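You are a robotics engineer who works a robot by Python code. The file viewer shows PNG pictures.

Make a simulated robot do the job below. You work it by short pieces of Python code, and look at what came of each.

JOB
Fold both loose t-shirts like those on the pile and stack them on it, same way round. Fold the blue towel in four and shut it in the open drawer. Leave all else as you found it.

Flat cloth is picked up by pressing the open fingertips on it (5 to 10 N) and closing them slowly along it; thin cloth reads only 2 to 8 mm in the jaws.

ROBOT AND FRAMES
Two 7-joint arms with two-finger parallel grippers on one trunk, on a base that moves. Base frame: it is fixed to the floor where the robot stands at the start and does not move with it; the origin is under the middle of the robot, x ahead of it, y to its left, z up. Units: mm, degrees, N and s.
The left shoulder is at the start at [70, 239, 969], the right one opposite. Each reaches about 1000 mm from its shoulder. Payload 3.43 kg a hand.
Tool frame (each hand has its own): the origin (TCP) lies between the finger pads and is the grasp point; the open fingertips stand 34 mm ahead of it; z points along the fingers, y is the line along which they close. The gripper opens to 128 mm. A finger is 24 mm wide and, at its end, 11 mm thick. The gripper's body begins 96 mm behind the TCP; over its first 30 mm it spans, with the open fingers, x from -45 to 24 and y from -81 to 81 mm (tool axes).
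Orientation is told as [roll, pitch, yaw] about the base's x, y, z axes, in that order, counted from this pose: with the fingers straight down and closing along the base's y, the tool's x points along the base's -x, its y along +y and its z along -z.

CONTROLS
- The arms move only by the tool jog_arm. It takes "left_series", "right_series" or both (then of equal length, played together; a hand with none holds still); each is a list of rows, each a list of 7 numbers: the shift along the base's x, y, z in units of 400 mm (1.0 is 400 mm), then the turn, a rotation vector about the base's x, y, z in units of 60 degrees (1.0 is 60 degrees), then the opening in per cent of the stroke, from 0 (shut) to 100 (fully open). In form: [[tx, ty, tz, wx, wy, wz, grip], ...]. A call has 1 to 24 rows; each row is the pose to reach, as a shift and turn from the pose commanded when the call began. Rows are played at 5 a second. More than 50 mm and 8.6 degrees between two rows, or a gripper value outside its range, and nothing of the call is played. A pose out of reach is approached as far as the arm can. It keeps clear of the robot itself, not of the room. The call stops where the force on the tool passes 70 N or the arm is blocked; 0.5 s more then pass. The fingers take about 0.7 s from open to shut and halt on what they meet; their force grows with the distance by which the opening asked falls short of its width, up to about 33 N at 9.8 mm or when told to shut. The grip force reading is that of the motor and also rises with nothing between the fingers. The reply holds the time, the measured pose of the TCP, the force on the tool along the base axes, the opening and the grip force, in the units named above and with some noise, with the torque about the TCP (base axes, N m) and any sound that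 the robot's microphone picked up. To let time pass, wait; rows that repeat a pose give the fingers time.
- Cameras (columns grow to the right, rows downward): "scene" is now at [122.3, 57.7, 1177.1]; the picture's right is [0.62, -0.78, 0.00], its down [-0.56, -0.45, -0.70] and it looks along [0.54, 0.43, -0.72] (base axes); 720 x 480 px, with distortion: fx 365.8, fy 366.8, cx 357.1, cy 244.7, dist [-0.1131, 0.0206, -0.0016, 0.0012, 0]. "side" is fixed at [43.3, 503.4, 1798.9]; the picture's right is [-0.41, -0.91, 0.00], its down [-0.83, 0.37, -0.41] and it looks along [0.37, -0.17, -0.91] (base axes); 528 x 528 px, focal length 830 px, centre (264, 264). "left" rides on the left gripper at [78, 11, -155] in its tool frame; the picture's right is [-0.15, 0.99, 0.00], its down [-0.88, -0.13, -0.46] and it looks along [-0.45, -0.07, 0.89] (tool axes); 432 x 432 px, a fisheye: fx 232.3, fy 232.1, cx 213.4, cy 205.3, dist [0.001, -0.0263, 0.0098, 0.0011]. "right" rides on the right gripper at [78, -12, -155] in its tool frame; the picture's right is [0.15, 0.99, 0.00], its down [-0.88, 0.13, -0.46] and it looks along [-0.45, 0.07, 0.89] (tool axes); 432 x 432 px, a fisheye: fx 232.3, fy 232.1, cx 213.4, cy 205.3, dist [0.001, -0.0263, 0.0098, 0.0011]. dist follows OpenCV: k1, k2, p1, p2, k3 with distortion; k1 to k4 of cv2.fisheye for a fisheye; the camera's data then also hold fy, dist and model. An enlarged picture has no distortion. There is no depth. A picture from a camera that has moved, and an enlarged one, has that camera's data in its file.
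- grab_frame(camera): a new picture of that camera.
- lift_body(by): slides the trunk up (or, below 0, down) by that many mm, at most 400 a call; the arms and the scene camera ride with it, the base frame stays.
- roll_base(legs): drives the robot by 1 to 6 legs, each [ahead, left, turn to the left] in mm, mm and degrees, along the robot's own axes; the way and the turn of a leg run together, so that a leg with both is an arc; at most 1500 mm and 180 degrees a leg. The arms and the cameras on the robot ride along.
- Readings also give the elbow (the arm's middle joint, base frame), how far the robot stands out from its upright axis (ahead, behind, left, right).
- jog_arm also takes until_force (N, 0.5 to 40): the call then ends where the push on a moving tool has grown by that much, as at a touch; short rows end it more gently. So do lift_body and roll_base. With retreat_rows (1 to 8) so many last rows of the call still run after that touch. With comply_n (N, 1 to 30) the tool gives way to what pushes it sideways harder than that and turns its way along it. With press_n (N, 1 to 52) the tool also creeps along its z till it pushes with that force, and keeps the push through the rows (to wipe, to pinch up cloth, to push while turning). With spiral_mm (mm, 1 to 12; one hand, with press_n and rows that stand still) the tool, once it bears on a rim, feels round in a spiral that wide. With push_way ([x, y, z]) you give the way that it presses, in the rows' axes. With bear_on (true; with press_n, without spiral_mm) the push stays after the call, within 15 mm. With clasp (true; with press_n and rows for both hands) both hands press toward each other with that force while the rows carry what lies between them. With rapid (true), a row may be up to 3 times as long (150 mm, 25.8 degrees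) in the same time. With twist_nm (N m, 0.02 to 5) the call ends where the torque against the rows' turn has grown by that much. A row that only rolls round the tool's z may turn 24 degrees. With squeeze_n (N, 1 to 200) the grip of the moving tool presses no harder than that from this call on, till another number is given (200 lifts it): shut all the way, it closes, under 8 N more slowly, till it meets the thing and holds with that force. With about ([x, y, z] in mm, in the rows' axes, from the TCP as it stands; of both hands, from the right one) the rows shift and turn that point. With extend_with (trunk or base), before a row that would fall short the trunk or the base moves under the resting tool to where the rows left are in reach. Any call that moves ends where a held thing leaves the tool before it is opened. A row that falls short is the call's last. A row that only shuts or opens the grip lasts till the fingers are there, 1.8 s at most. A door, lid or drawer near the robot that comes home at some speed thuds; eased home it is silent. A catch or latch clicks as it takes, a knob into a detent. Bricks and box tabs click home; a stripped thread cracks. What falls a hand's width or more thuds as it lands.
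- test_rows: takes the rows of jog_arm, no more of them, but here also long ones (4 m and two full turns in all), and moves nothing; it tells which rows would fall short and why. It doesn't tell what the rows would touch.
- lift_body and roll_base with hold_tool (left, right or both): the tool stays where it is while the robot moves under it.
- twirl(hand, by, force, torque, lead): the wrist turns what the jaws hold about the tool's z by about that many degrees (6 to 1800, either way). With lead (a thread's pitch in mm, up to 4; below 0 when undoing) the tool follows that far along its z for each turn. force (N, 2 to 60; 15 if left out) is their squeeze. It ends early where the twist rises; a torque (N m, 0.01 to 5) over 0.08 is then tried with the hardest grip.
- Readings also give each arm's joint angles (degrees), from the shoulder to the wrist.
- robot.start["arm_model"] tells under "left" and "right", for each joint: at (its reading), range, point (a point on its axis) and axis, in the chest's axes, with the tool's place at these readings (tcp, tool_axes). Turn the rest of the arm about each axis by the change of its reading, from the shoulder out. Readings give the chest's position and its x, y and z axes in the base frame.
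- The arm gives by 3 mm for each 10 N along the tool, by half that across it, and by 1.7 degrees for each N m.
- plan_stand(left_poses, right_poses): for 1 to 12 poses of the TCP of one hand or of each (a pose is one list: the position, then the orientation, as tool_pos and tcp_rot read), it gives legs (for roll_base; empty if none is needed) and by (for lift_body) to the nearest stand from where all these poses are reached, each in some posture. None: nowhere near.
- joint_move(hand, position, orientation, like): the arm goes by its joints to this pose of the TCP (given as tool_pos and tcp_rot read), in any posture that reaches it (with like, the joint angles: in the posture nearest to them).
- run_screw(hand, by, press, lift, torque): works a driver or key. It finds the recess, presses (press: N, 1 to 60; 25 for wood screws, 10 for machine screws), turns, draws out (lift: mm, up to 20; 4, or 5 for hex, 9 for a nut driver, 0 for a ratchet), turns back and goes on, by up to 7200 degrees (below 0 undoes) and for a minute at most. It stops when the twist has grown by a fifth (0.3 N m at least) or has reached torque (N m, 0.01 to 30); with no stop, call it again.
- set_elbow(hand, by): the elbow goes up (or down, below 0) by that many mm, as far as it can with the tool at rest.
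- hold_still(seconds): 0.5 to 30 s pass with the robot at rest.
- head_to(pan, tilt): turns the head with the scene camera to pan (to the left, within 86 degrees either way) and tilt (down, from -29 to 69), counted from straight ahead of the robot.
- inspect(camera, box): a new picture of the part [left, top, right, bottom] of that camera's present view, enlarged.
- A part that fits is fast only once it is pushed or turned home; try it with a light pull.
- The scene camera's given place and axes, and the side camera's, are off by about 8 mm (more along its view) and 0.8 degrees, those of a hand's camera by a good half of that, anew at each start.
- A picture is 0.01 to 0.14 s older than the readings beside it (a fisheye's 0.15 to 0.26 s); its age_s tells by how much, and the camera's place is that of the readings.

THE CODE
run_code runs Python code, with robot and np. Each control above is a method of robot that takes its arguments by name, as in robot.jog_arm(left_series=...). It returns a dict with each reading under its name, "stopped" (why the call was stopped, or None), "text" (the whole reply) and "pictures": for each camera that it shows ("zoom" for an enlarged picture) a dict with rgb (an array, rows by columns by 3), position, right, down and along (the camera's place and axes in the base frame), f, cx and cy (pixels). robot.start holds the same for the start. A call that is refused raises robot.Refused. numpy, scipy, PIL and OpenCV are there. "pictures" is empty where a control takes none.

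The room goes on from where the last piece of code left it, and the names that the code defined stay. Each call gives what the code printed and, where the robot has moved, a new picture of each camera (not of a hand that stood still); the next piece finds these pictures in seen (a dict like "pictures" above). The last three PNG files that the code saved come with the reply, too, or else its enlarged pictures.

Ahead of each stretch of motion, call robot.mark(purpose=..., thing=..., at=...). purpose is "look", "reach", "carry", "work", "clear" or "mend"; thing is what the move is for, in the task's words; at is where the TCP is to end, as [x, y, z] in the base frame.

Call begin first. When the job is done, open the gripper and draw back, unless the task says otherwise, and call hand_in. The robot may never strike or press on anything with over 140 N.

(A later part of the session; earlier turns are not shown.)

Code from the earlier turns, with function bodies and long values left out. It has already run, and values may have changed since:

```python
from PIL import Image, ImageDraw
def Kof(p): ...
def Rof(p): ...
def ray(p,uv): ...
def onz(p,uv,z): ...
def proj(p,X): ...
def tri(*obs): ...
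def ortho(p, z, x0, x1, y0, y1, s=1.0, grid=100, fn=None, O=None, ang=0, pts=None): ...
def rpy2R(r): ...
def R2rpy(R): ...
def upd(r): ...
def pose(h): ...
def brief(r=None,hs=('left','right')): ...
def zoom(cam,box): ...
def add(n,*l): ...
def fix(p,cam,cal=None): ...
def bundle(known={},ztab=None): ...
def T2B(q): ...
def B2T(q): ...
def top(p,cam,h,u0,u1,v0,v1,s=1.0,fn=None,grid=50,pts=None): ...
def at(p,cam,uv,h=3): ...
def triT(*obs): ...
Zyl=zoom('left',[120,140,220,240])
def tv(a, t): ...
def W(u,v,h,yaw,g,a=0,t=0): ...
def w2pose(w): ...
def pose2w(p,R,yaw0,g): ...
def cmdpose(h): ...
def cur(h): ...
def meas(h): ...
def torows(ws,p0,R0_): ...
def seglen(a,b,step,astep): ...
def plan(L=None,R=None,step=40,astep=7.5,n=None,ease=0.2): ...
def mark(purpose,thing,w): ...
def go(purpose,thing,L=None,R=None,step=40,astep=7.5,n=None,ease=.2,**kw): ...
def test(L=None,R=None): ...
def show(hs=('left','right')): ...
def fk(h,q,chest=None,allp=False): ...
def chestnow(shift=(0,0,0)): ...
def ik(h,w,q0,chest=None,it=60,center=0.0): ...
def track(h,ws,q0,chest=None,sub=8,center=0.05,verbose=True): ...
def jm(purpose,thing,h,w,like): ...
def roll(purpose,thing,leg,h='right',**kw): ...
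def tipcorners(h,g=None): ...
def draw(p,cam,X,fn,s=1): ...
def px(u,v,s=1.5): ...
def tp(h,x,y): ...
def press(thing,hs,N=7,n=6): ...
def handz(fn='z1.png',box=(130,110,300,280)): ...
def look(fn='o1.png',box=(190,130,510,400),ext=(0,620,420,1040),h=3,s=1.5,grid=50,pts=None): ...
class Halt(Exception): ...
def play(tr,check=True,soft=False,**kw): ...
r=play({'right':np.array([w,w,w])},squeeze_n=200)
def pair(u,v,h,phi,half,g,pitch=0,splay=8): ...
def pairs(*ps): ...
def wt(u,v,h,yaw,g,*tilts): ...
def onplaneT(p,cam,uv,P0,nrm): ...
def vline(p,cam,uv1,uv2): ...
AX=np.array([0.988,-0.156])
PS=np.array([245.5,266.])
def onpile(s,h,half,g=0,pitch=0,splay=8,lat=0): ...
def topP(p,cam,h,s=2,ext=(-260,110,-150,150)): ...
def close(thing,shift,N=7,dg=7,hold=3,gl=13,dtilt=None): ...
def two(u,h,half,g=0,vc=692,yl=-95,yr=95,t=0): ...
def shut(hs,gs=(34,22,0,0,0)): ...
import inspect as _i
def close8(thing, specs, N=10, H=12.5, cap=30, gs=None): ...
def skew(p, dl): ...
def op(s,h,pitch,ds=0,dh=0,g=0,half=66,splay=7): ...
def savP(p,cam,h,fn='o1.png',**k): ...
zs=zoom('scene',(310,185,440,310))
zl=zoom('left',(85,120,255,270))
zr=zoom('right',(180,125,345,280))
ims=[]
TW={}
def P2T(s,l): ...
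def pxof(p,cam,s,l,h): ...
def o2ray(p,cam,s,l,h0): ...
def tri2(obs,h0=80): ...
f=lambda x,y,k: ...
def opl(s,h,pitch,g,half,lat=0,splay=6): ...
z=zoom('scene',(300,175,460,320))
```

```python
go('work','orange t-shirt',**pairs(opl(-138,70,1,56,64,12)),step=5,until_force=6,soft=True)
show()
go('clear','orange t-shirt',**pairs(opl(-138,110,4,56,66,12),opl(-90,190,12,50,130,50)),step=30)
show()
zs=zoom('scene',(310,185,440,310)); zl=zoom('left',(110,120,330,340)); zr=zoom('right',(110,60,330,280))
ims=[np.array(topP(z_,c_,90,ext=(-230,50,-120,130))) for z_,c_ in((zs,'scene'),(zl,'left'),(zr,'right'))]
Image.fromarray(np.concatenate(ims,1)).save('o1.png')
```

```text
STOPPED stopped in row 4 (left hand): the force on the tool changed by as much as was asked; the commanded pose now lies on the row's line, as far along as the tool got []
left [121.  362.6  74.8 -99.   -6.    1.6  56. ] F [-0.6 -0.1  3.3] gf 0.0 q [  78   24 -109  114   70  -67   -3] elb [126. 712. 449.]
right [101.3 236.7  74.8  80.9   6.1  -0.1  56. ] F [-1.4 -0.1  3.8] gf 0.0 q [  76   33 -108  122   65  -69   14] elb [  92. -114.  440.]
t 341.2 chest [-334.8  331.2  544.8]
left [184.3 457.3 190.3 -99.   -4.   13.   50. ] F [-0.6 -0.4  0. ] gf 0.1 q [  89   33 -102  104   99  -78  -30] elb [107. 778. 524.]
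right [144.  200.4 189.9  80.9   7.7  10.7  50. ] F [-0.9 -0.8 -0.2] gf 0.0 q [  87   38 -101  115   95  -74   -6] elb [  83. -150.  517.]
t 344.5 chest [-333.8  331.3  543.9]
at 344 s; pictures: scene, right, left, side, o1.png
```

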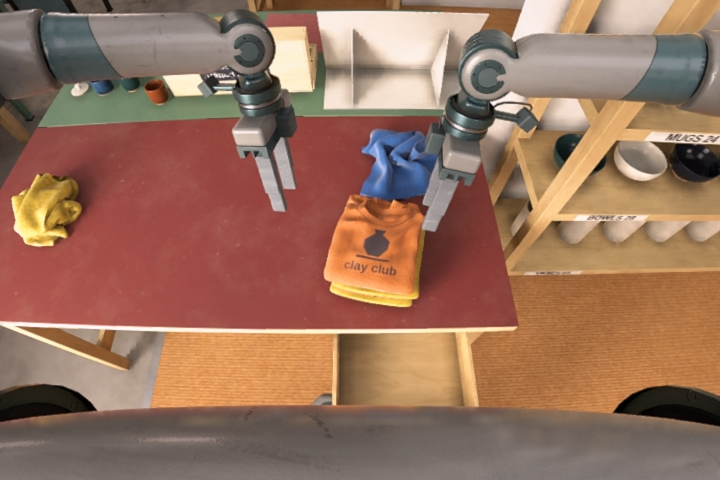

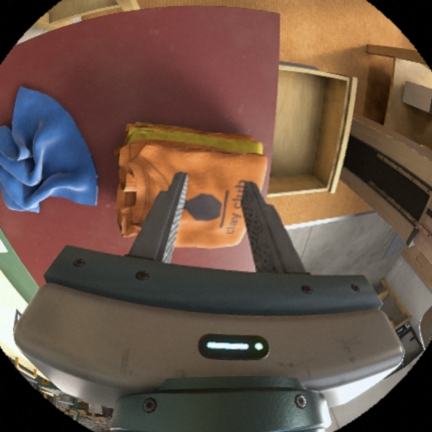

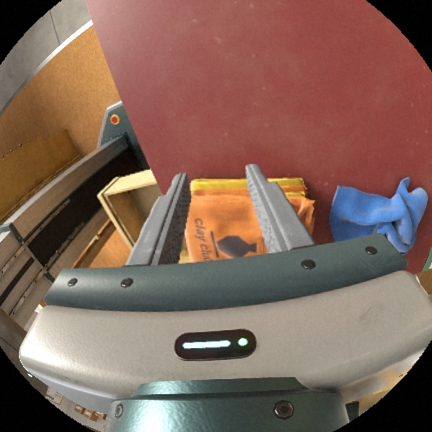

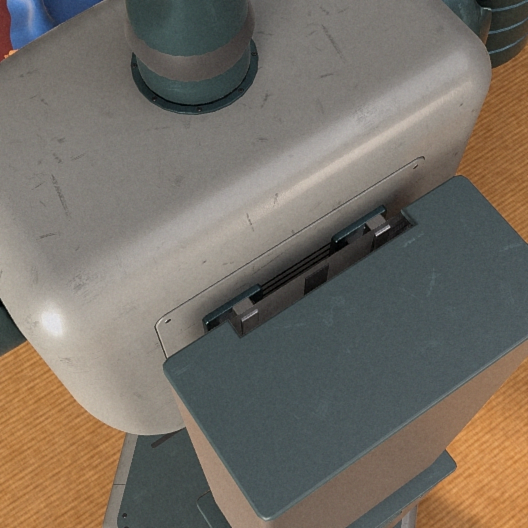

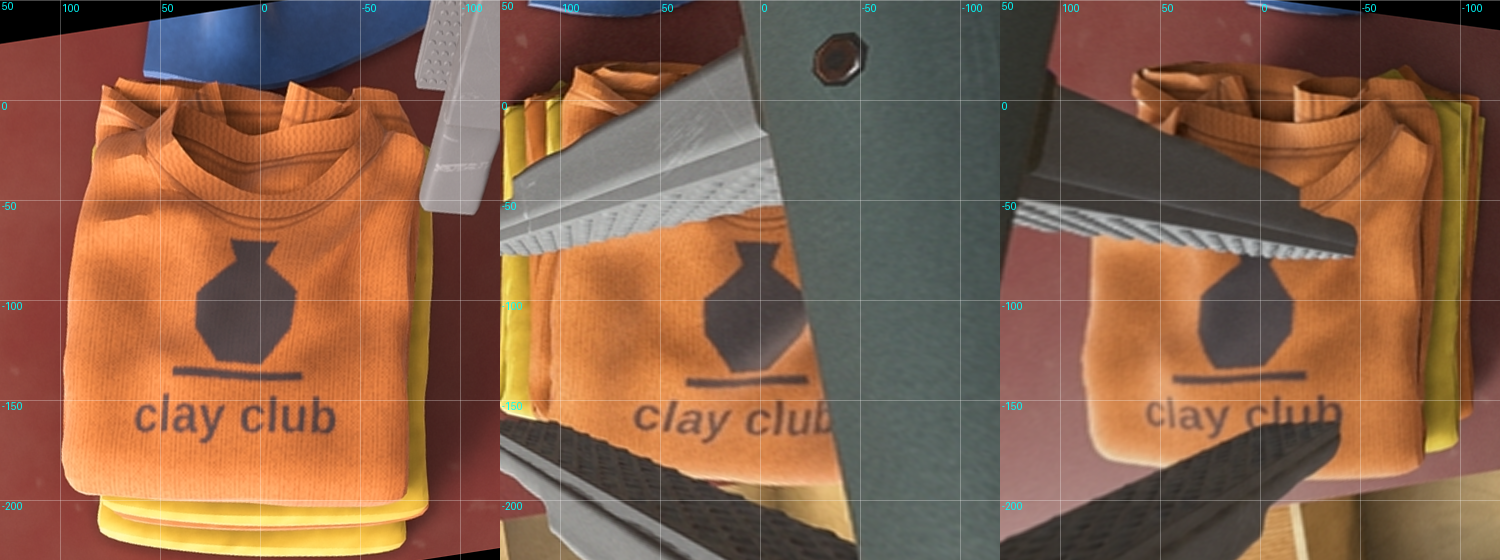

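```python
Y0=zoom('scene',(0,170,115,250)); Image.fromarray(Y0['rgb']).resize((1296,868),Image.BICUBIC).save('s1.png')
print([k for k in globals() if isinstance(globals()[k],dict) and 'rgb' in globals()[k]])
```

```text
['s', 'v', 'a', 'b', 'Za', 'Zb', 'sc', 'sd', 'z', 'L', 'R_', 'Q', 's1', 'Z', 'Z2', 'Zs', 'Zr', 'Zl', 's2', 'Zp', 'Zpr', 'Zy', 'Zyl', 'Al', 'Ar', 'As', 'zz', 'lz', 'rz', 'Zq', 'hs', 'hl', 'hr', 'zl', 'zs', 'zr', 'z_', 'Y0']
at 344 s; pictures: s1.png
```

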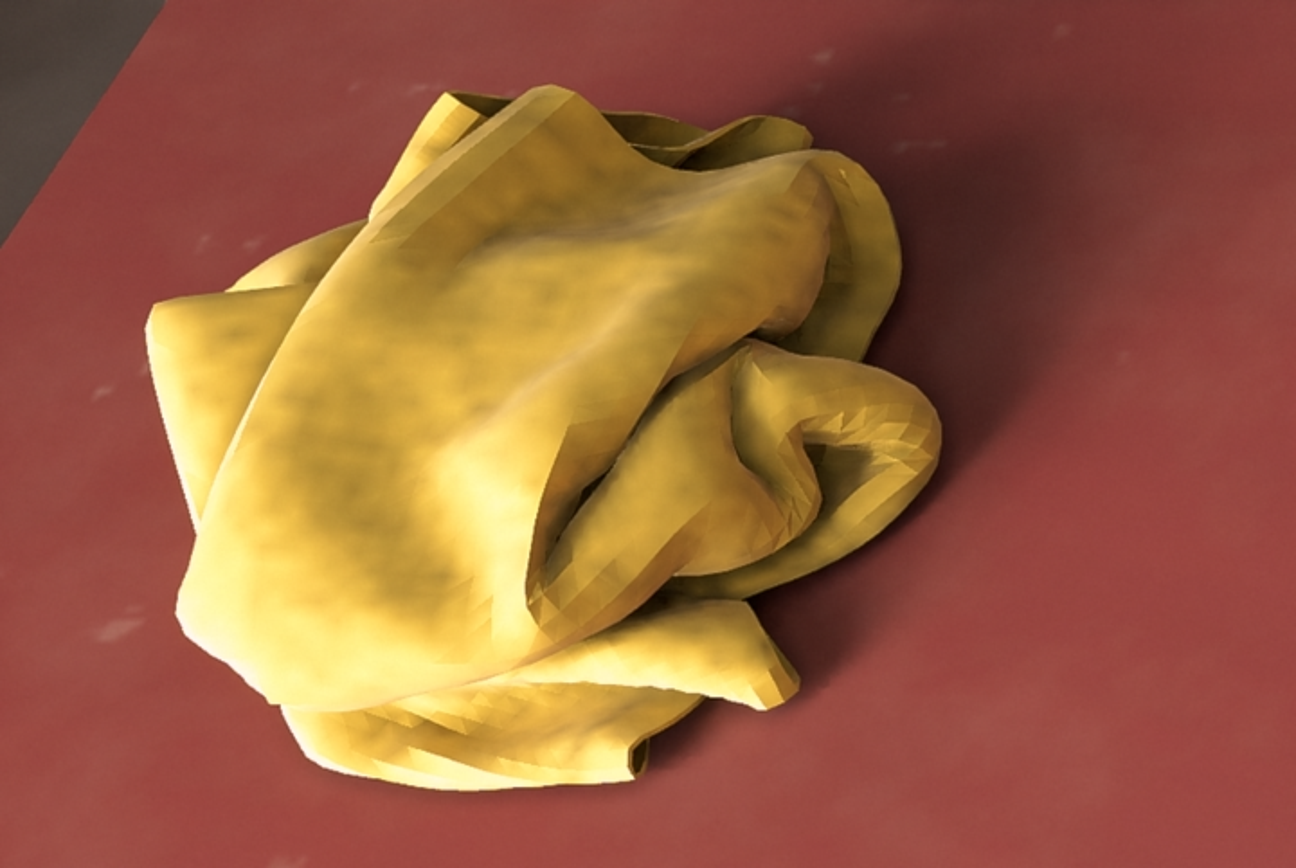

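```python
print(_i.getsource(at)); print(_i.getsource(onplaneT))
print(onplaneT(seen['scene'],'scene',(124,368),-779.6) if True else '')
r=robot.grab_frame(camera='scene'); print(r['text'][:1500])
z=zoom('scene',(0,290,200,400)); Image.fromarray(z['rgb']).save('s1.png')
```

```text
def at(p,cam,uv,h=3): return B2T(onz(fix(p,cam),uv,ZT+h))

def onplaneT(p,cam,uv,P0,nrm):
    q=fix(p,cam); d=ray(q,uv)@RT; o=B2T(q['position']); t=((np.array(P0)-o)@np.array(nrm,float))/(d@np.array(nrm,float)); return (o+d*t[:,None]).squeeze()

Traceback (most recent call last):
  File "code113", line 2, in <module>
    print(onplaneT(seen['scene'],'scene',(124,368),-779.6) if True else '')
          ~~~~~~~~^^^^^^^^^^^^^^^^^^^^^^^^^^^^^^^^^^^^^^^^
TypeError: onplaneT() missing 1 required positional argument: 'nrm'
at 344 s; pictures: none, as the robot has not moved
```

```python
print(at(seen['scene'],'scene',(124,368),-779.6))
r=robot.grab_frame(camera='scene'); print(r['text'][:1800]); print({k:v for k,v in r.items() if k not in('text','pictures')}.keys())
z=zoom('scene',(0,290,200,400)); Image.fromarray(z['rgb']).save('s1.png')
```

```text
[  42.1 1306.1 -779.6]
taken
dict_keys(['stopped', 'taken'])
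at 344 s; pictures: s1.png
```

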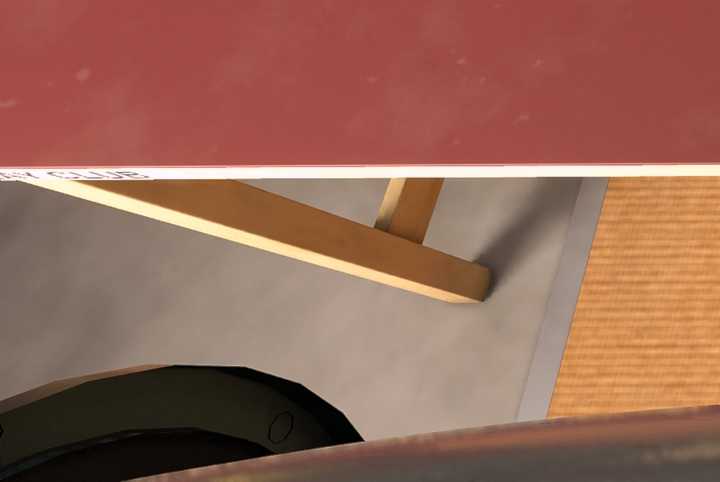

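```python
t=robot.start['text'] if 'text' in robot.start else ''
print([l for l in t.split('\n') if 'stand' in l or 'out' in l][:6])
print([ (k,v) for k,v in robot.start.items() if 'stand' in k or 'out' in k])
print(at(seen['scene'],'scene',(160,350),-779.6),at(seen['scene'],'scene',(153,400),-779.6))
```

```text
['stands out: [580.0, 300.0, 730.0, 320.0]']
[('stands out', [580.0, 300.0, 730.0, 320.0])]
[ 123.4 1162.2 -779.6] [ -78.9 1147.3 -779.6]
at 344 s; pictures: none, as the robot has not moved
```

```python
roll('reach','yellow t-shirt',[117,499,0],h='left')
show()
```

```text
left [299.1 954.9 189.8 -98.   -4.3  13.1  50. ] F [ 0.1 -0.1 -0.8] gf 0.1 q [  89   33 -102  104   99  -78  -30] elb [ 217. 1274.  524.]
right [263.  697.8 189.4  81.8   7.6  10.8  50. ] F [-0.6 -1.1  0.4] gf 0.0 q [  87   38 -101  115   95  -74   -6] elb [209. 345. 517.]
t 347.9 chest [-216.7  820.6  543.9]
at 348 s; pictures: scene, right, left, side
```

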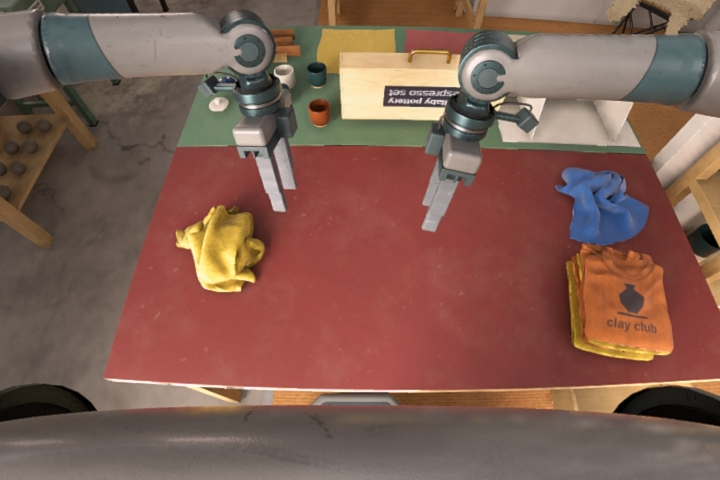

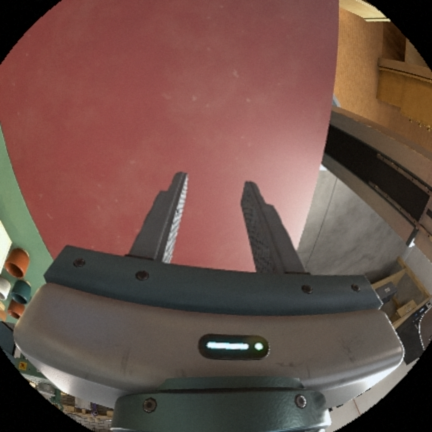

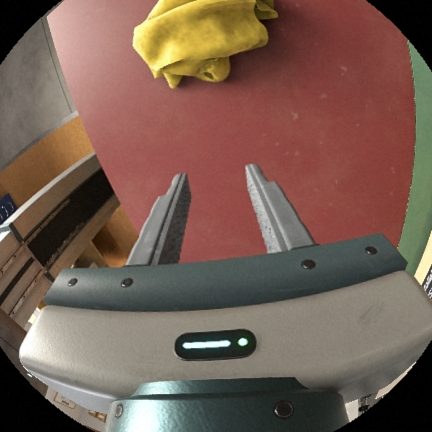

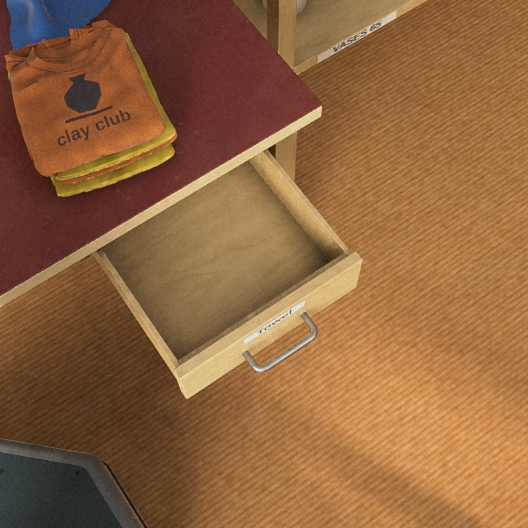

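```python
Y1=zoom('scene',(160,198,290,300)); Image.fromarray(Y1['rgb']).resize((1440,964),Image.BICUBIC).save('s1.png')
Y2=zoom('left',(125,0,290,100)); Image.fromarray(Y2['rgb']).resize((1100,1100),Image.BICUBIC).save('z1.png')
print(Y1['rgb'].shape,Y2['rgb'].shape)
z=zoom('side',(0,0,200,210)); Image.fromarray(z['rgb']).resize((900,900),Image.BICUBIC).save('s2.png')
```

```text
(482, 720, 3) (432, 432, 3)
at 348 s; pictures: s1.png, z1.png, s2.png
```

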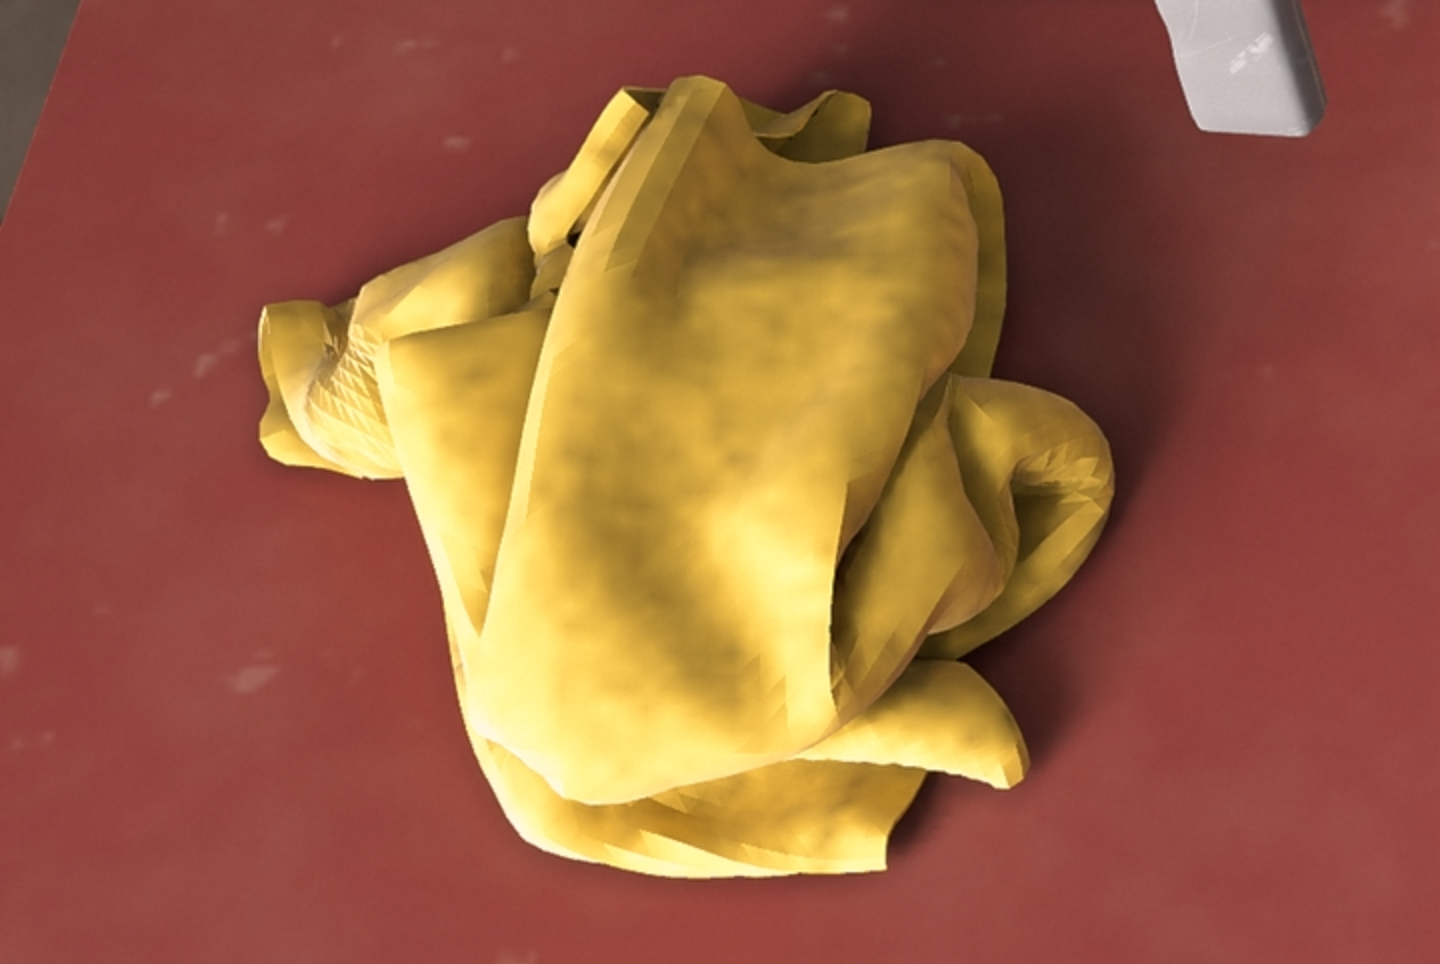

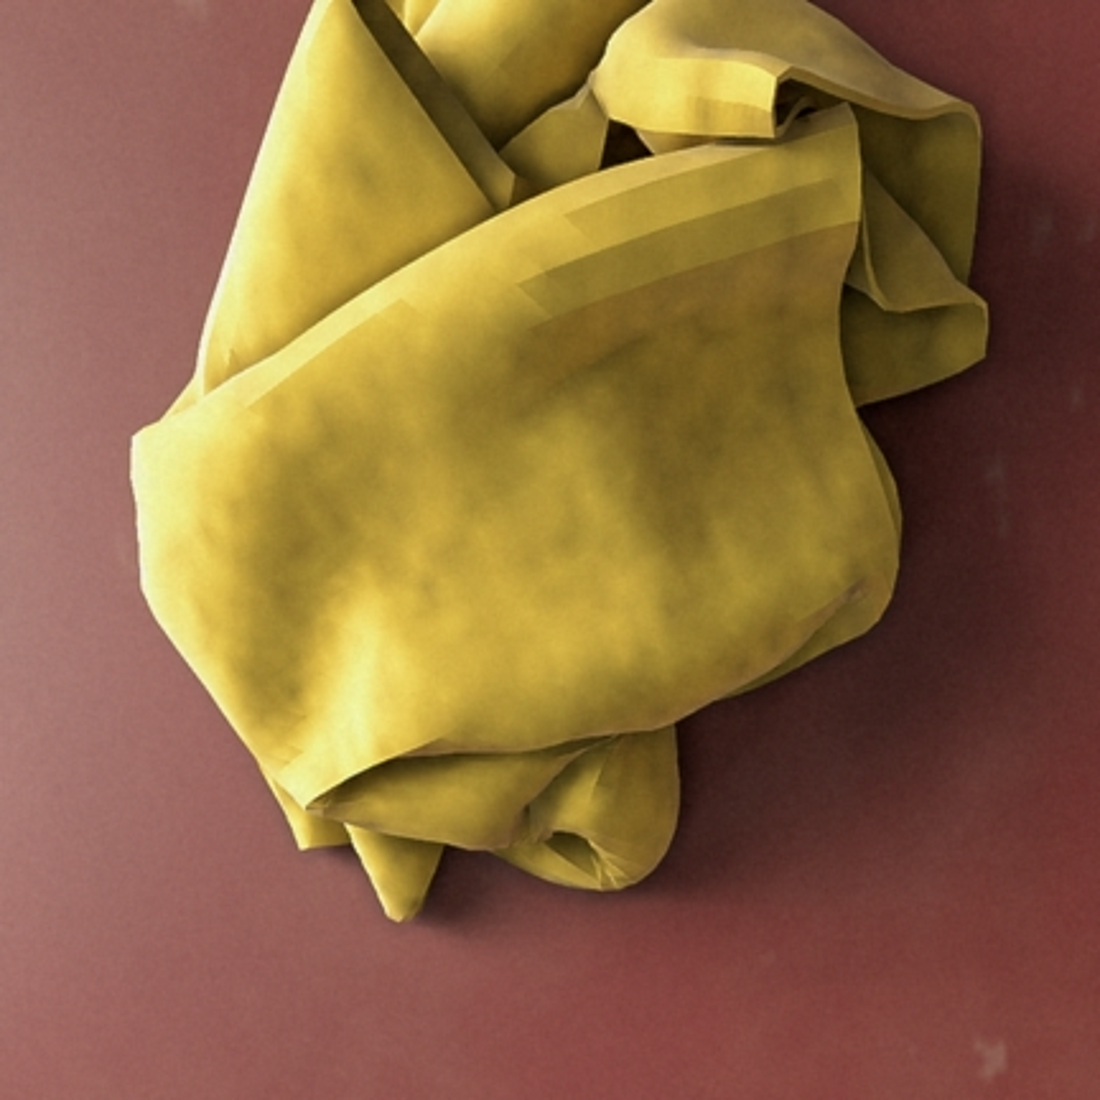

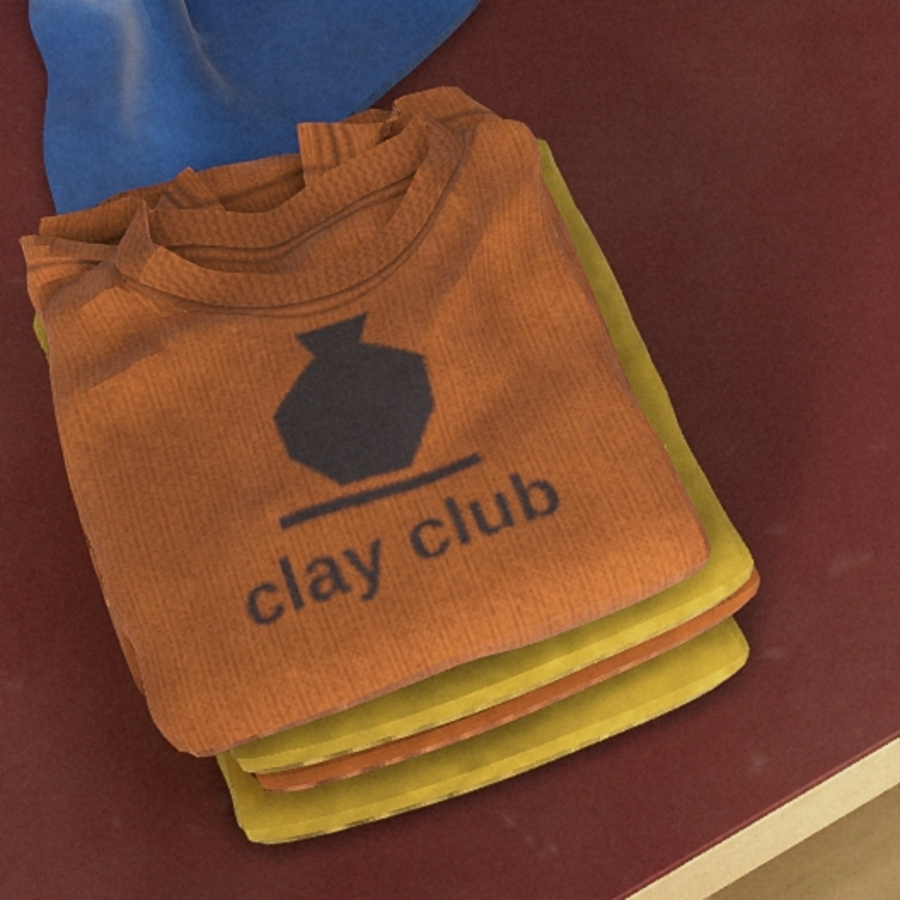

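```python
a_=zoom('left',(225,0,295,60))['rgb']; b_=zoom('left',(140,45,215,100))['rgb']
Image.fromarray(np.concatenate([a_,b_],1)).resize((1728,864),Image.BICUBIC).save('z1.png')
for k in('Zy','Zyl'):
    Image.fromarray(globals()[k]['rgb']).resize((1100,int(1100*globals()[k]['rgb'].shape[0]/globals()[k]['rgb'].shape[1])),Image.BICUBIC).save(k+'.png')
```

```text
at 348 s; pictures: z1.png, Zy.png, Zyl.png
```

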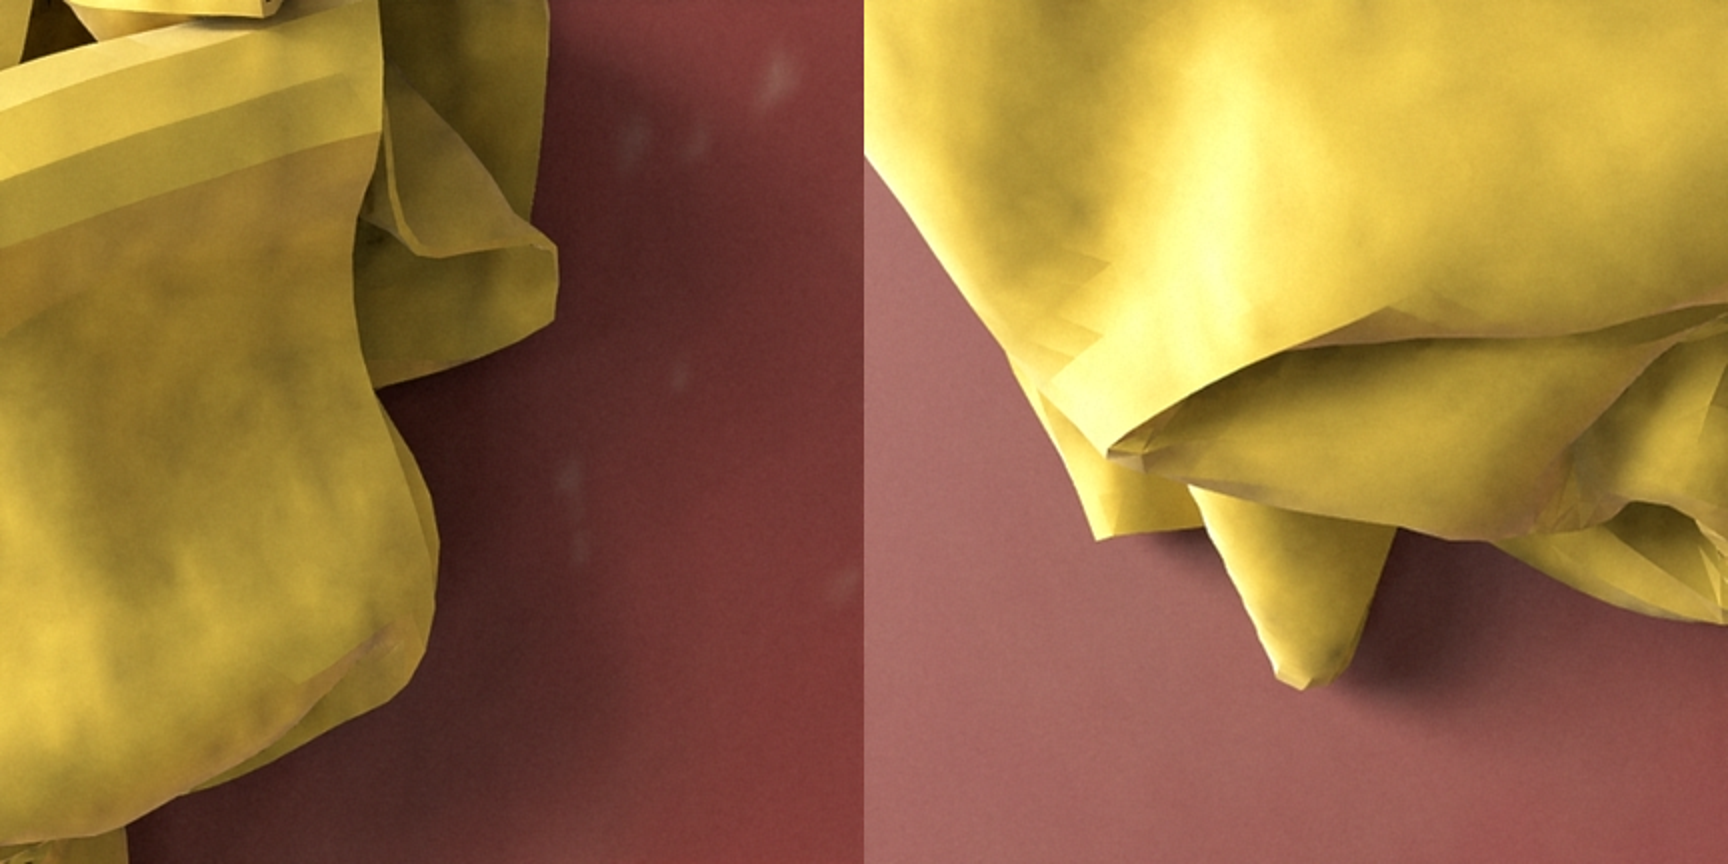

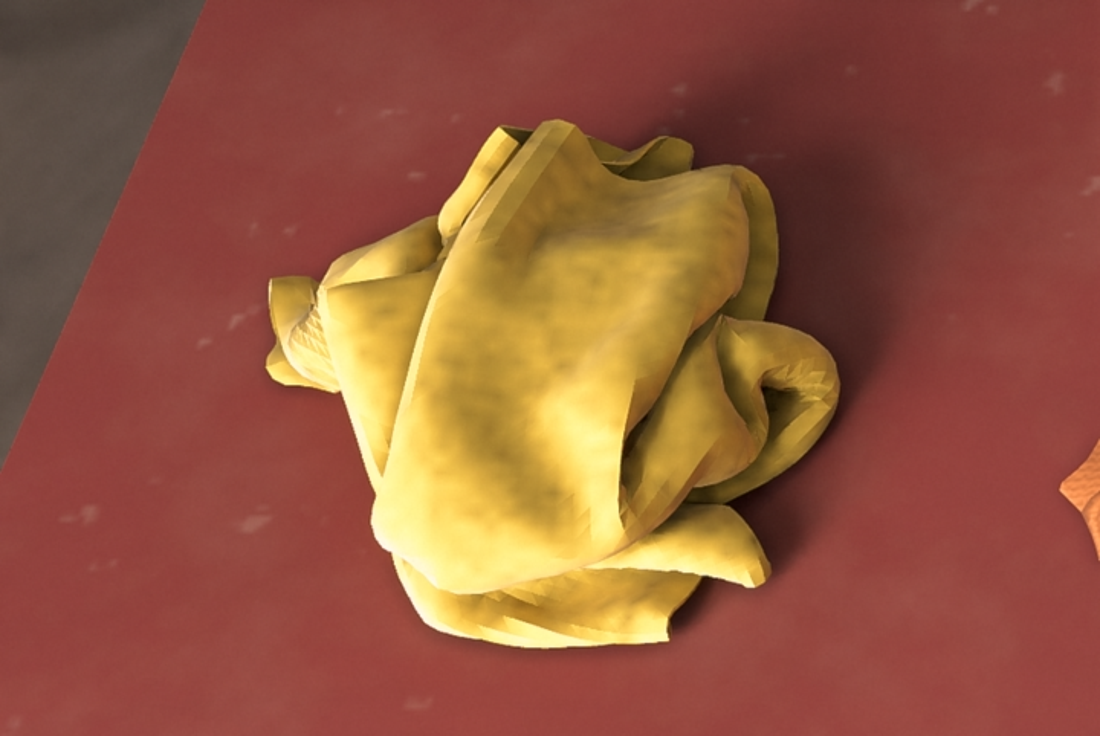

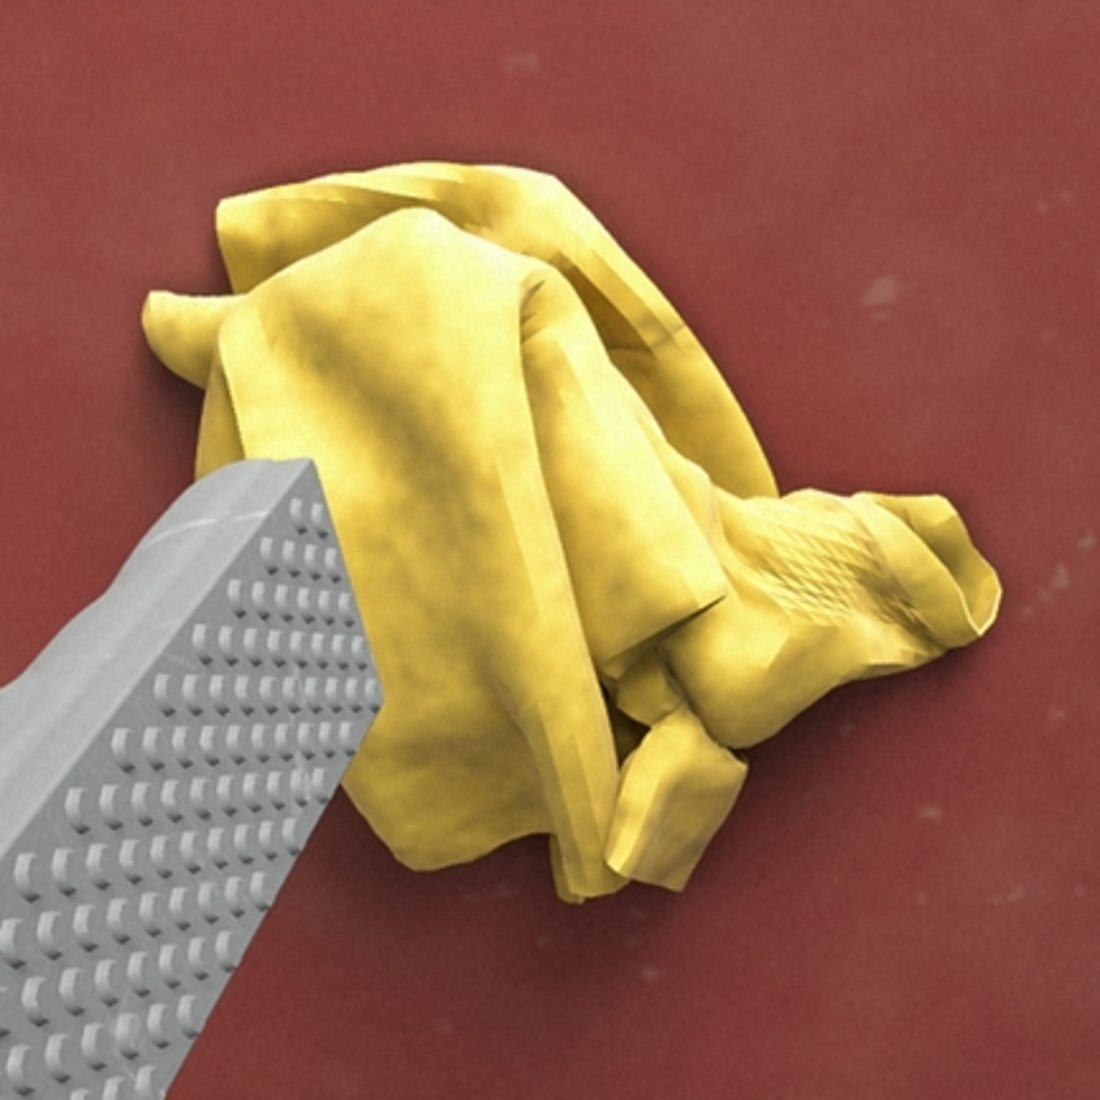

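```python
top(Zyl,'left',8,150,470,1000,1320,3.2,'o1.png',20)
top(Y1,'scene',8,150,520,1000,1370,2.8,'o2.png',20)
```

```text
at 348 s; pictures: o1.png, o2.png
```

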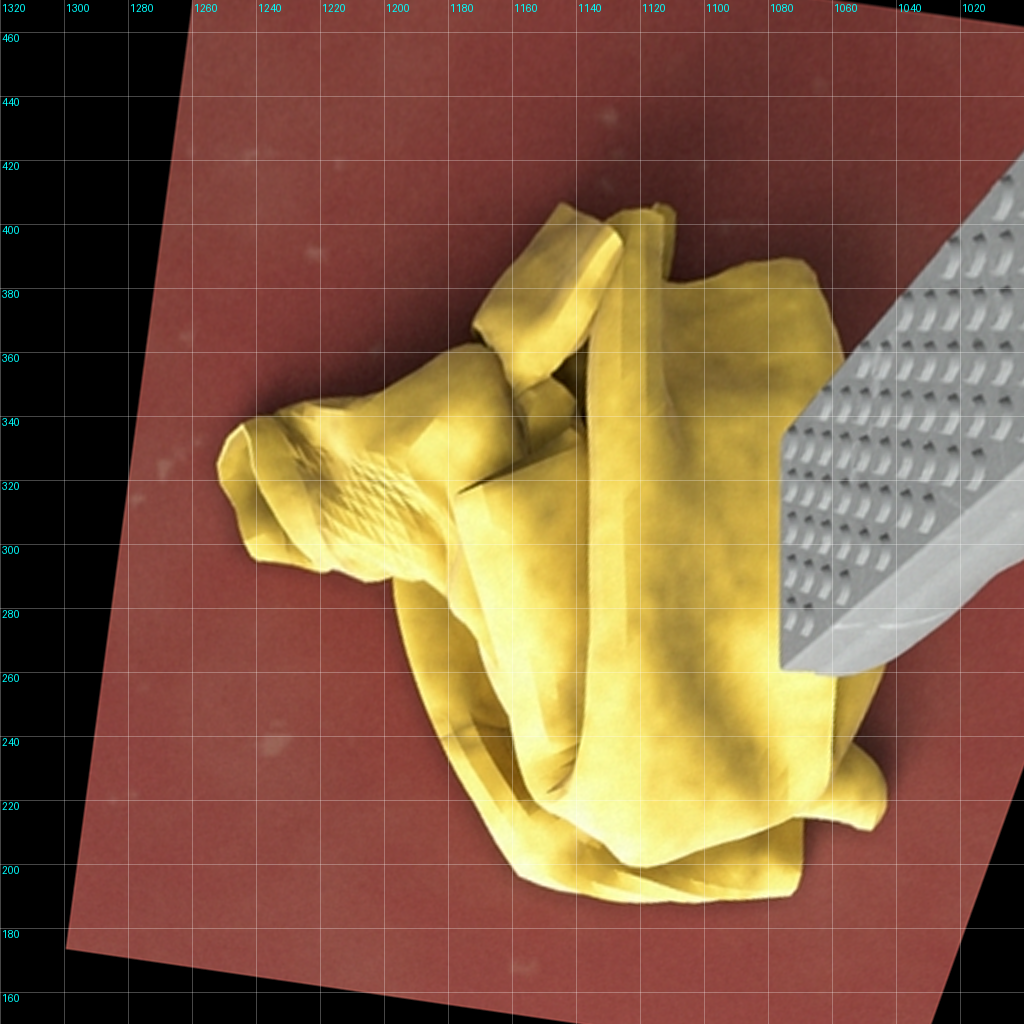

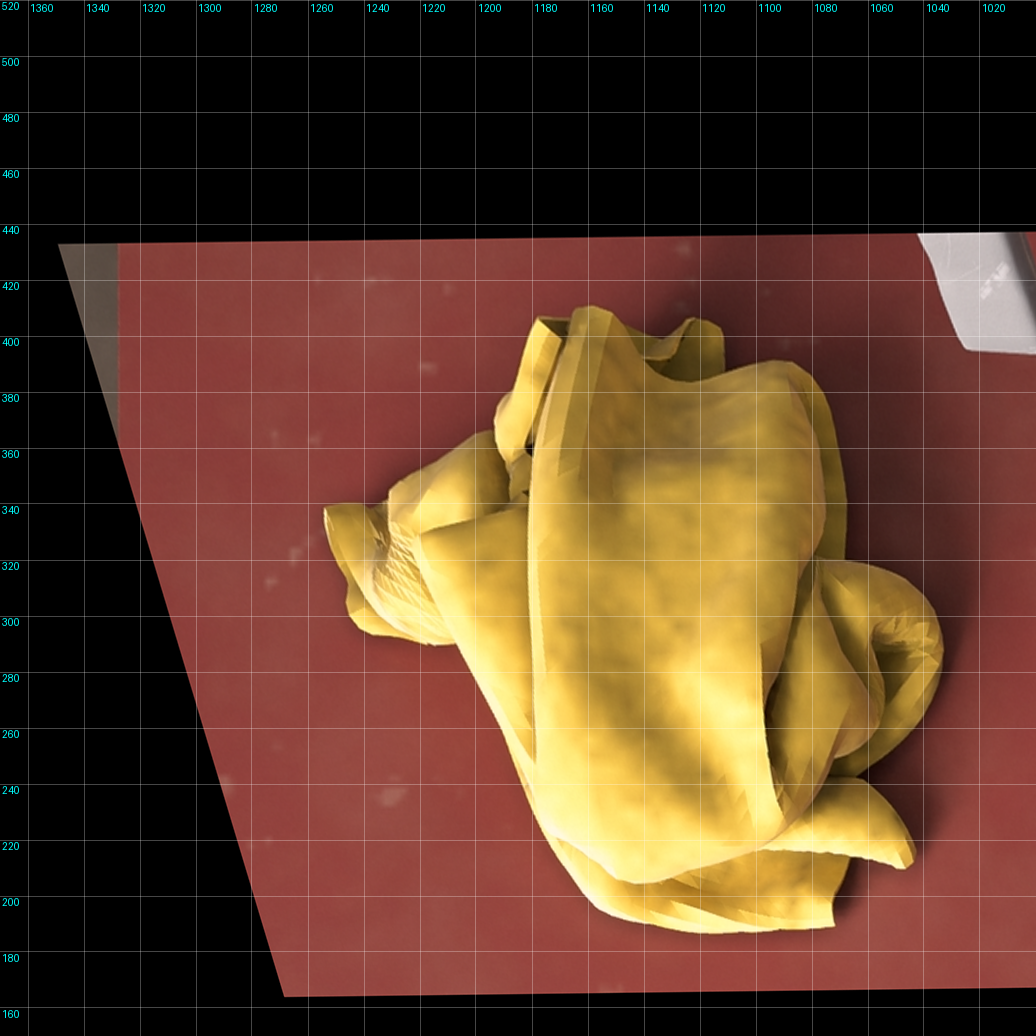

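```python
Lp=[wt(290,1040,185,-55,44,(180,12)),wt(255,1140,150,-5,38,(180,6)),wt(236,1184,105,23,34,(-67,8))]
test(np.array(Lp))
go('reach','yellow t-shirt',L=Lp,step=40,astep=8)
show()
Y3=zoom('left',(110,90,330,310)); Image.fromarray(Y3['rgb']).resize((1000,1000),Image.BICUBIC).save('z1.png')
top(Y3,'left',8,150,400,1060,1310,4,'o1.png',20)
```

```text
TEST: every row is in reach
left [ 235.4 1184.3  105.    22.8   -7.5   -2.9   35. ] F [-0.  -0.1 -0.4] gf 0.1 q [  84   69 -112  121   74  -60   77] elb [  17. 1453.  508.]
right [262.6 698.2 189.6  81.8   7.6  10.8  50. ] F [-0.3 -1.2  0.1] gf 0.1 q [  87   38 -101  115   95  -74   -6] elb [209. 346. 517.]
t 352.7 chest [-218.   821.3  544.4]
at 353 s; pictures: scene, left, side, z1.png, o1.png
```

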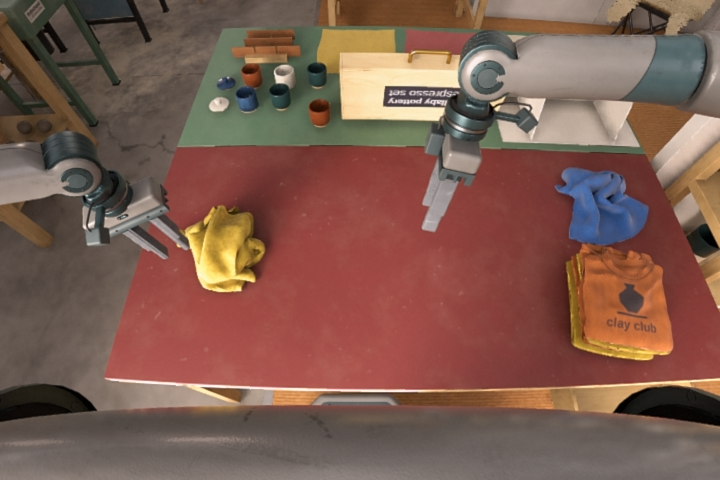

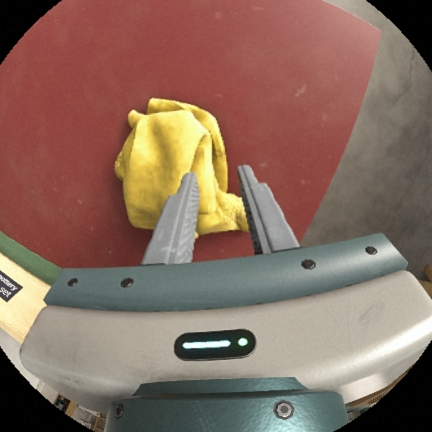

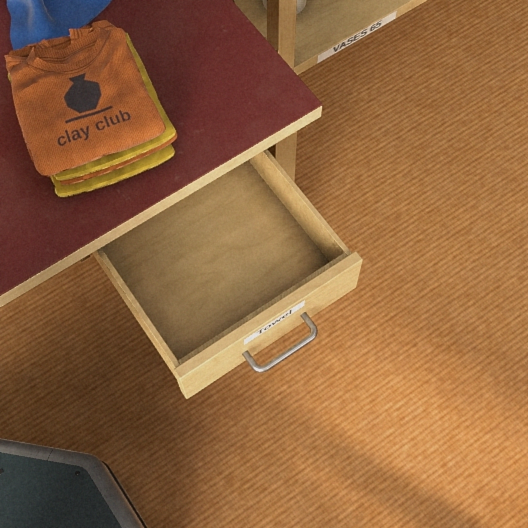

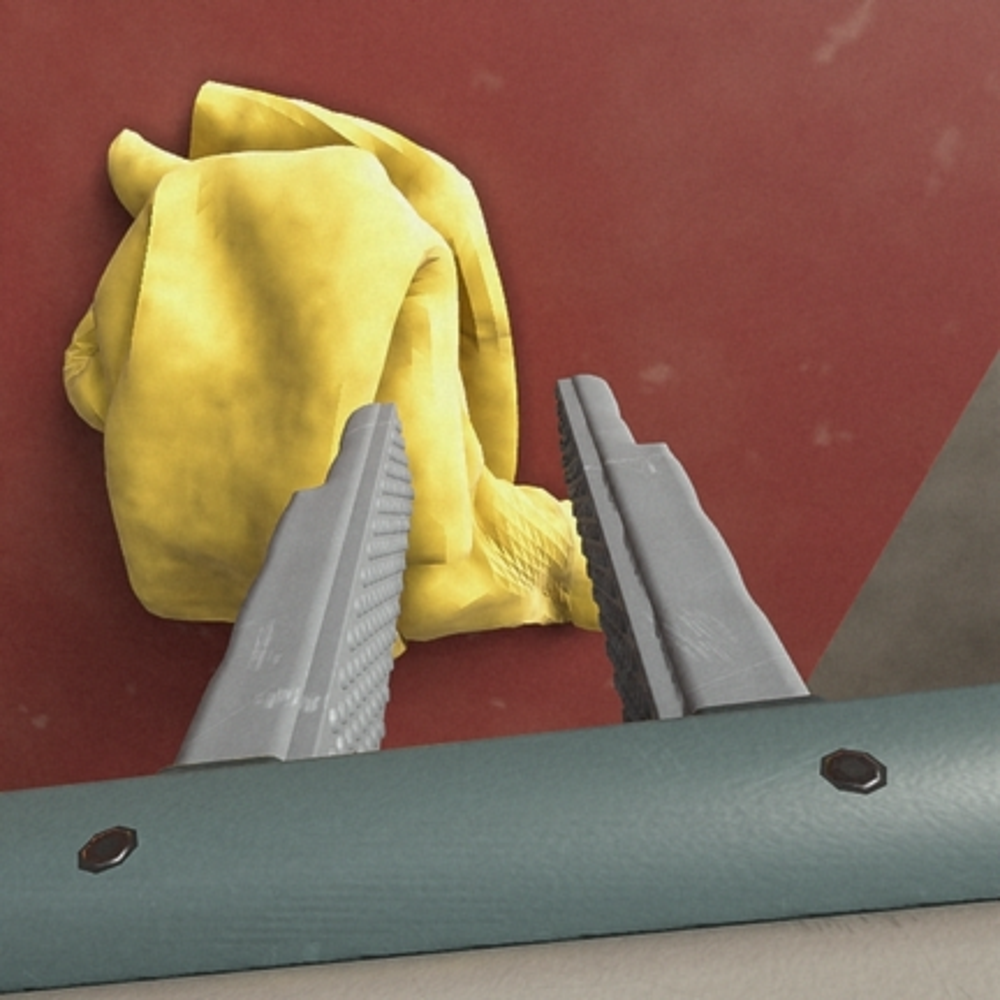

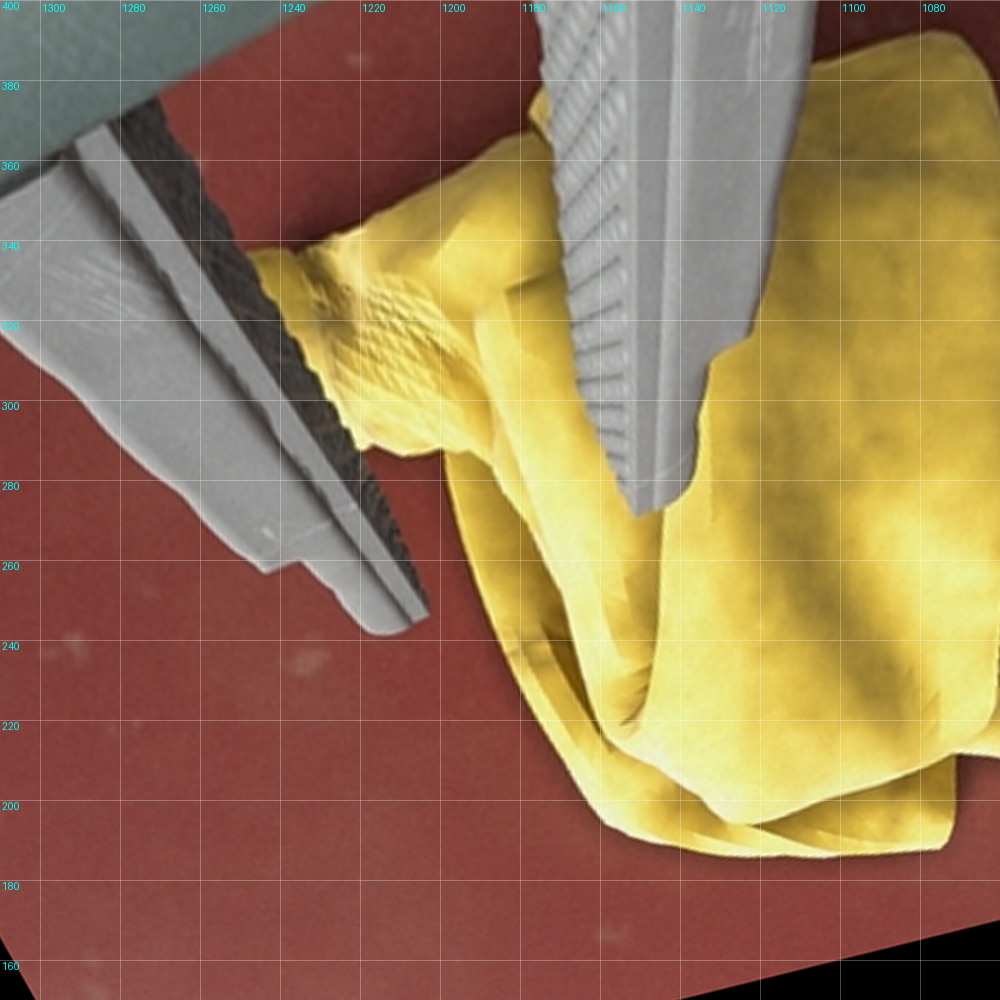

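```python
a_=zoom('left',(195,130,245,205)); b_=zoom('left',(140,90,215,150))
Image.fromarray(np.concatenate([a_['rgb'],b_['rgb']],1)).resize((1728,864),Image.BICUBIC).save('z1.png')
z=zoom('scene',(168,215,215,262)); Image.fromarray(z['rgb']).resize((1080,723),Image.BICUBIC).save('s1.png')
```

```text
at 353 s; pictures: z1.png, s1.png
```

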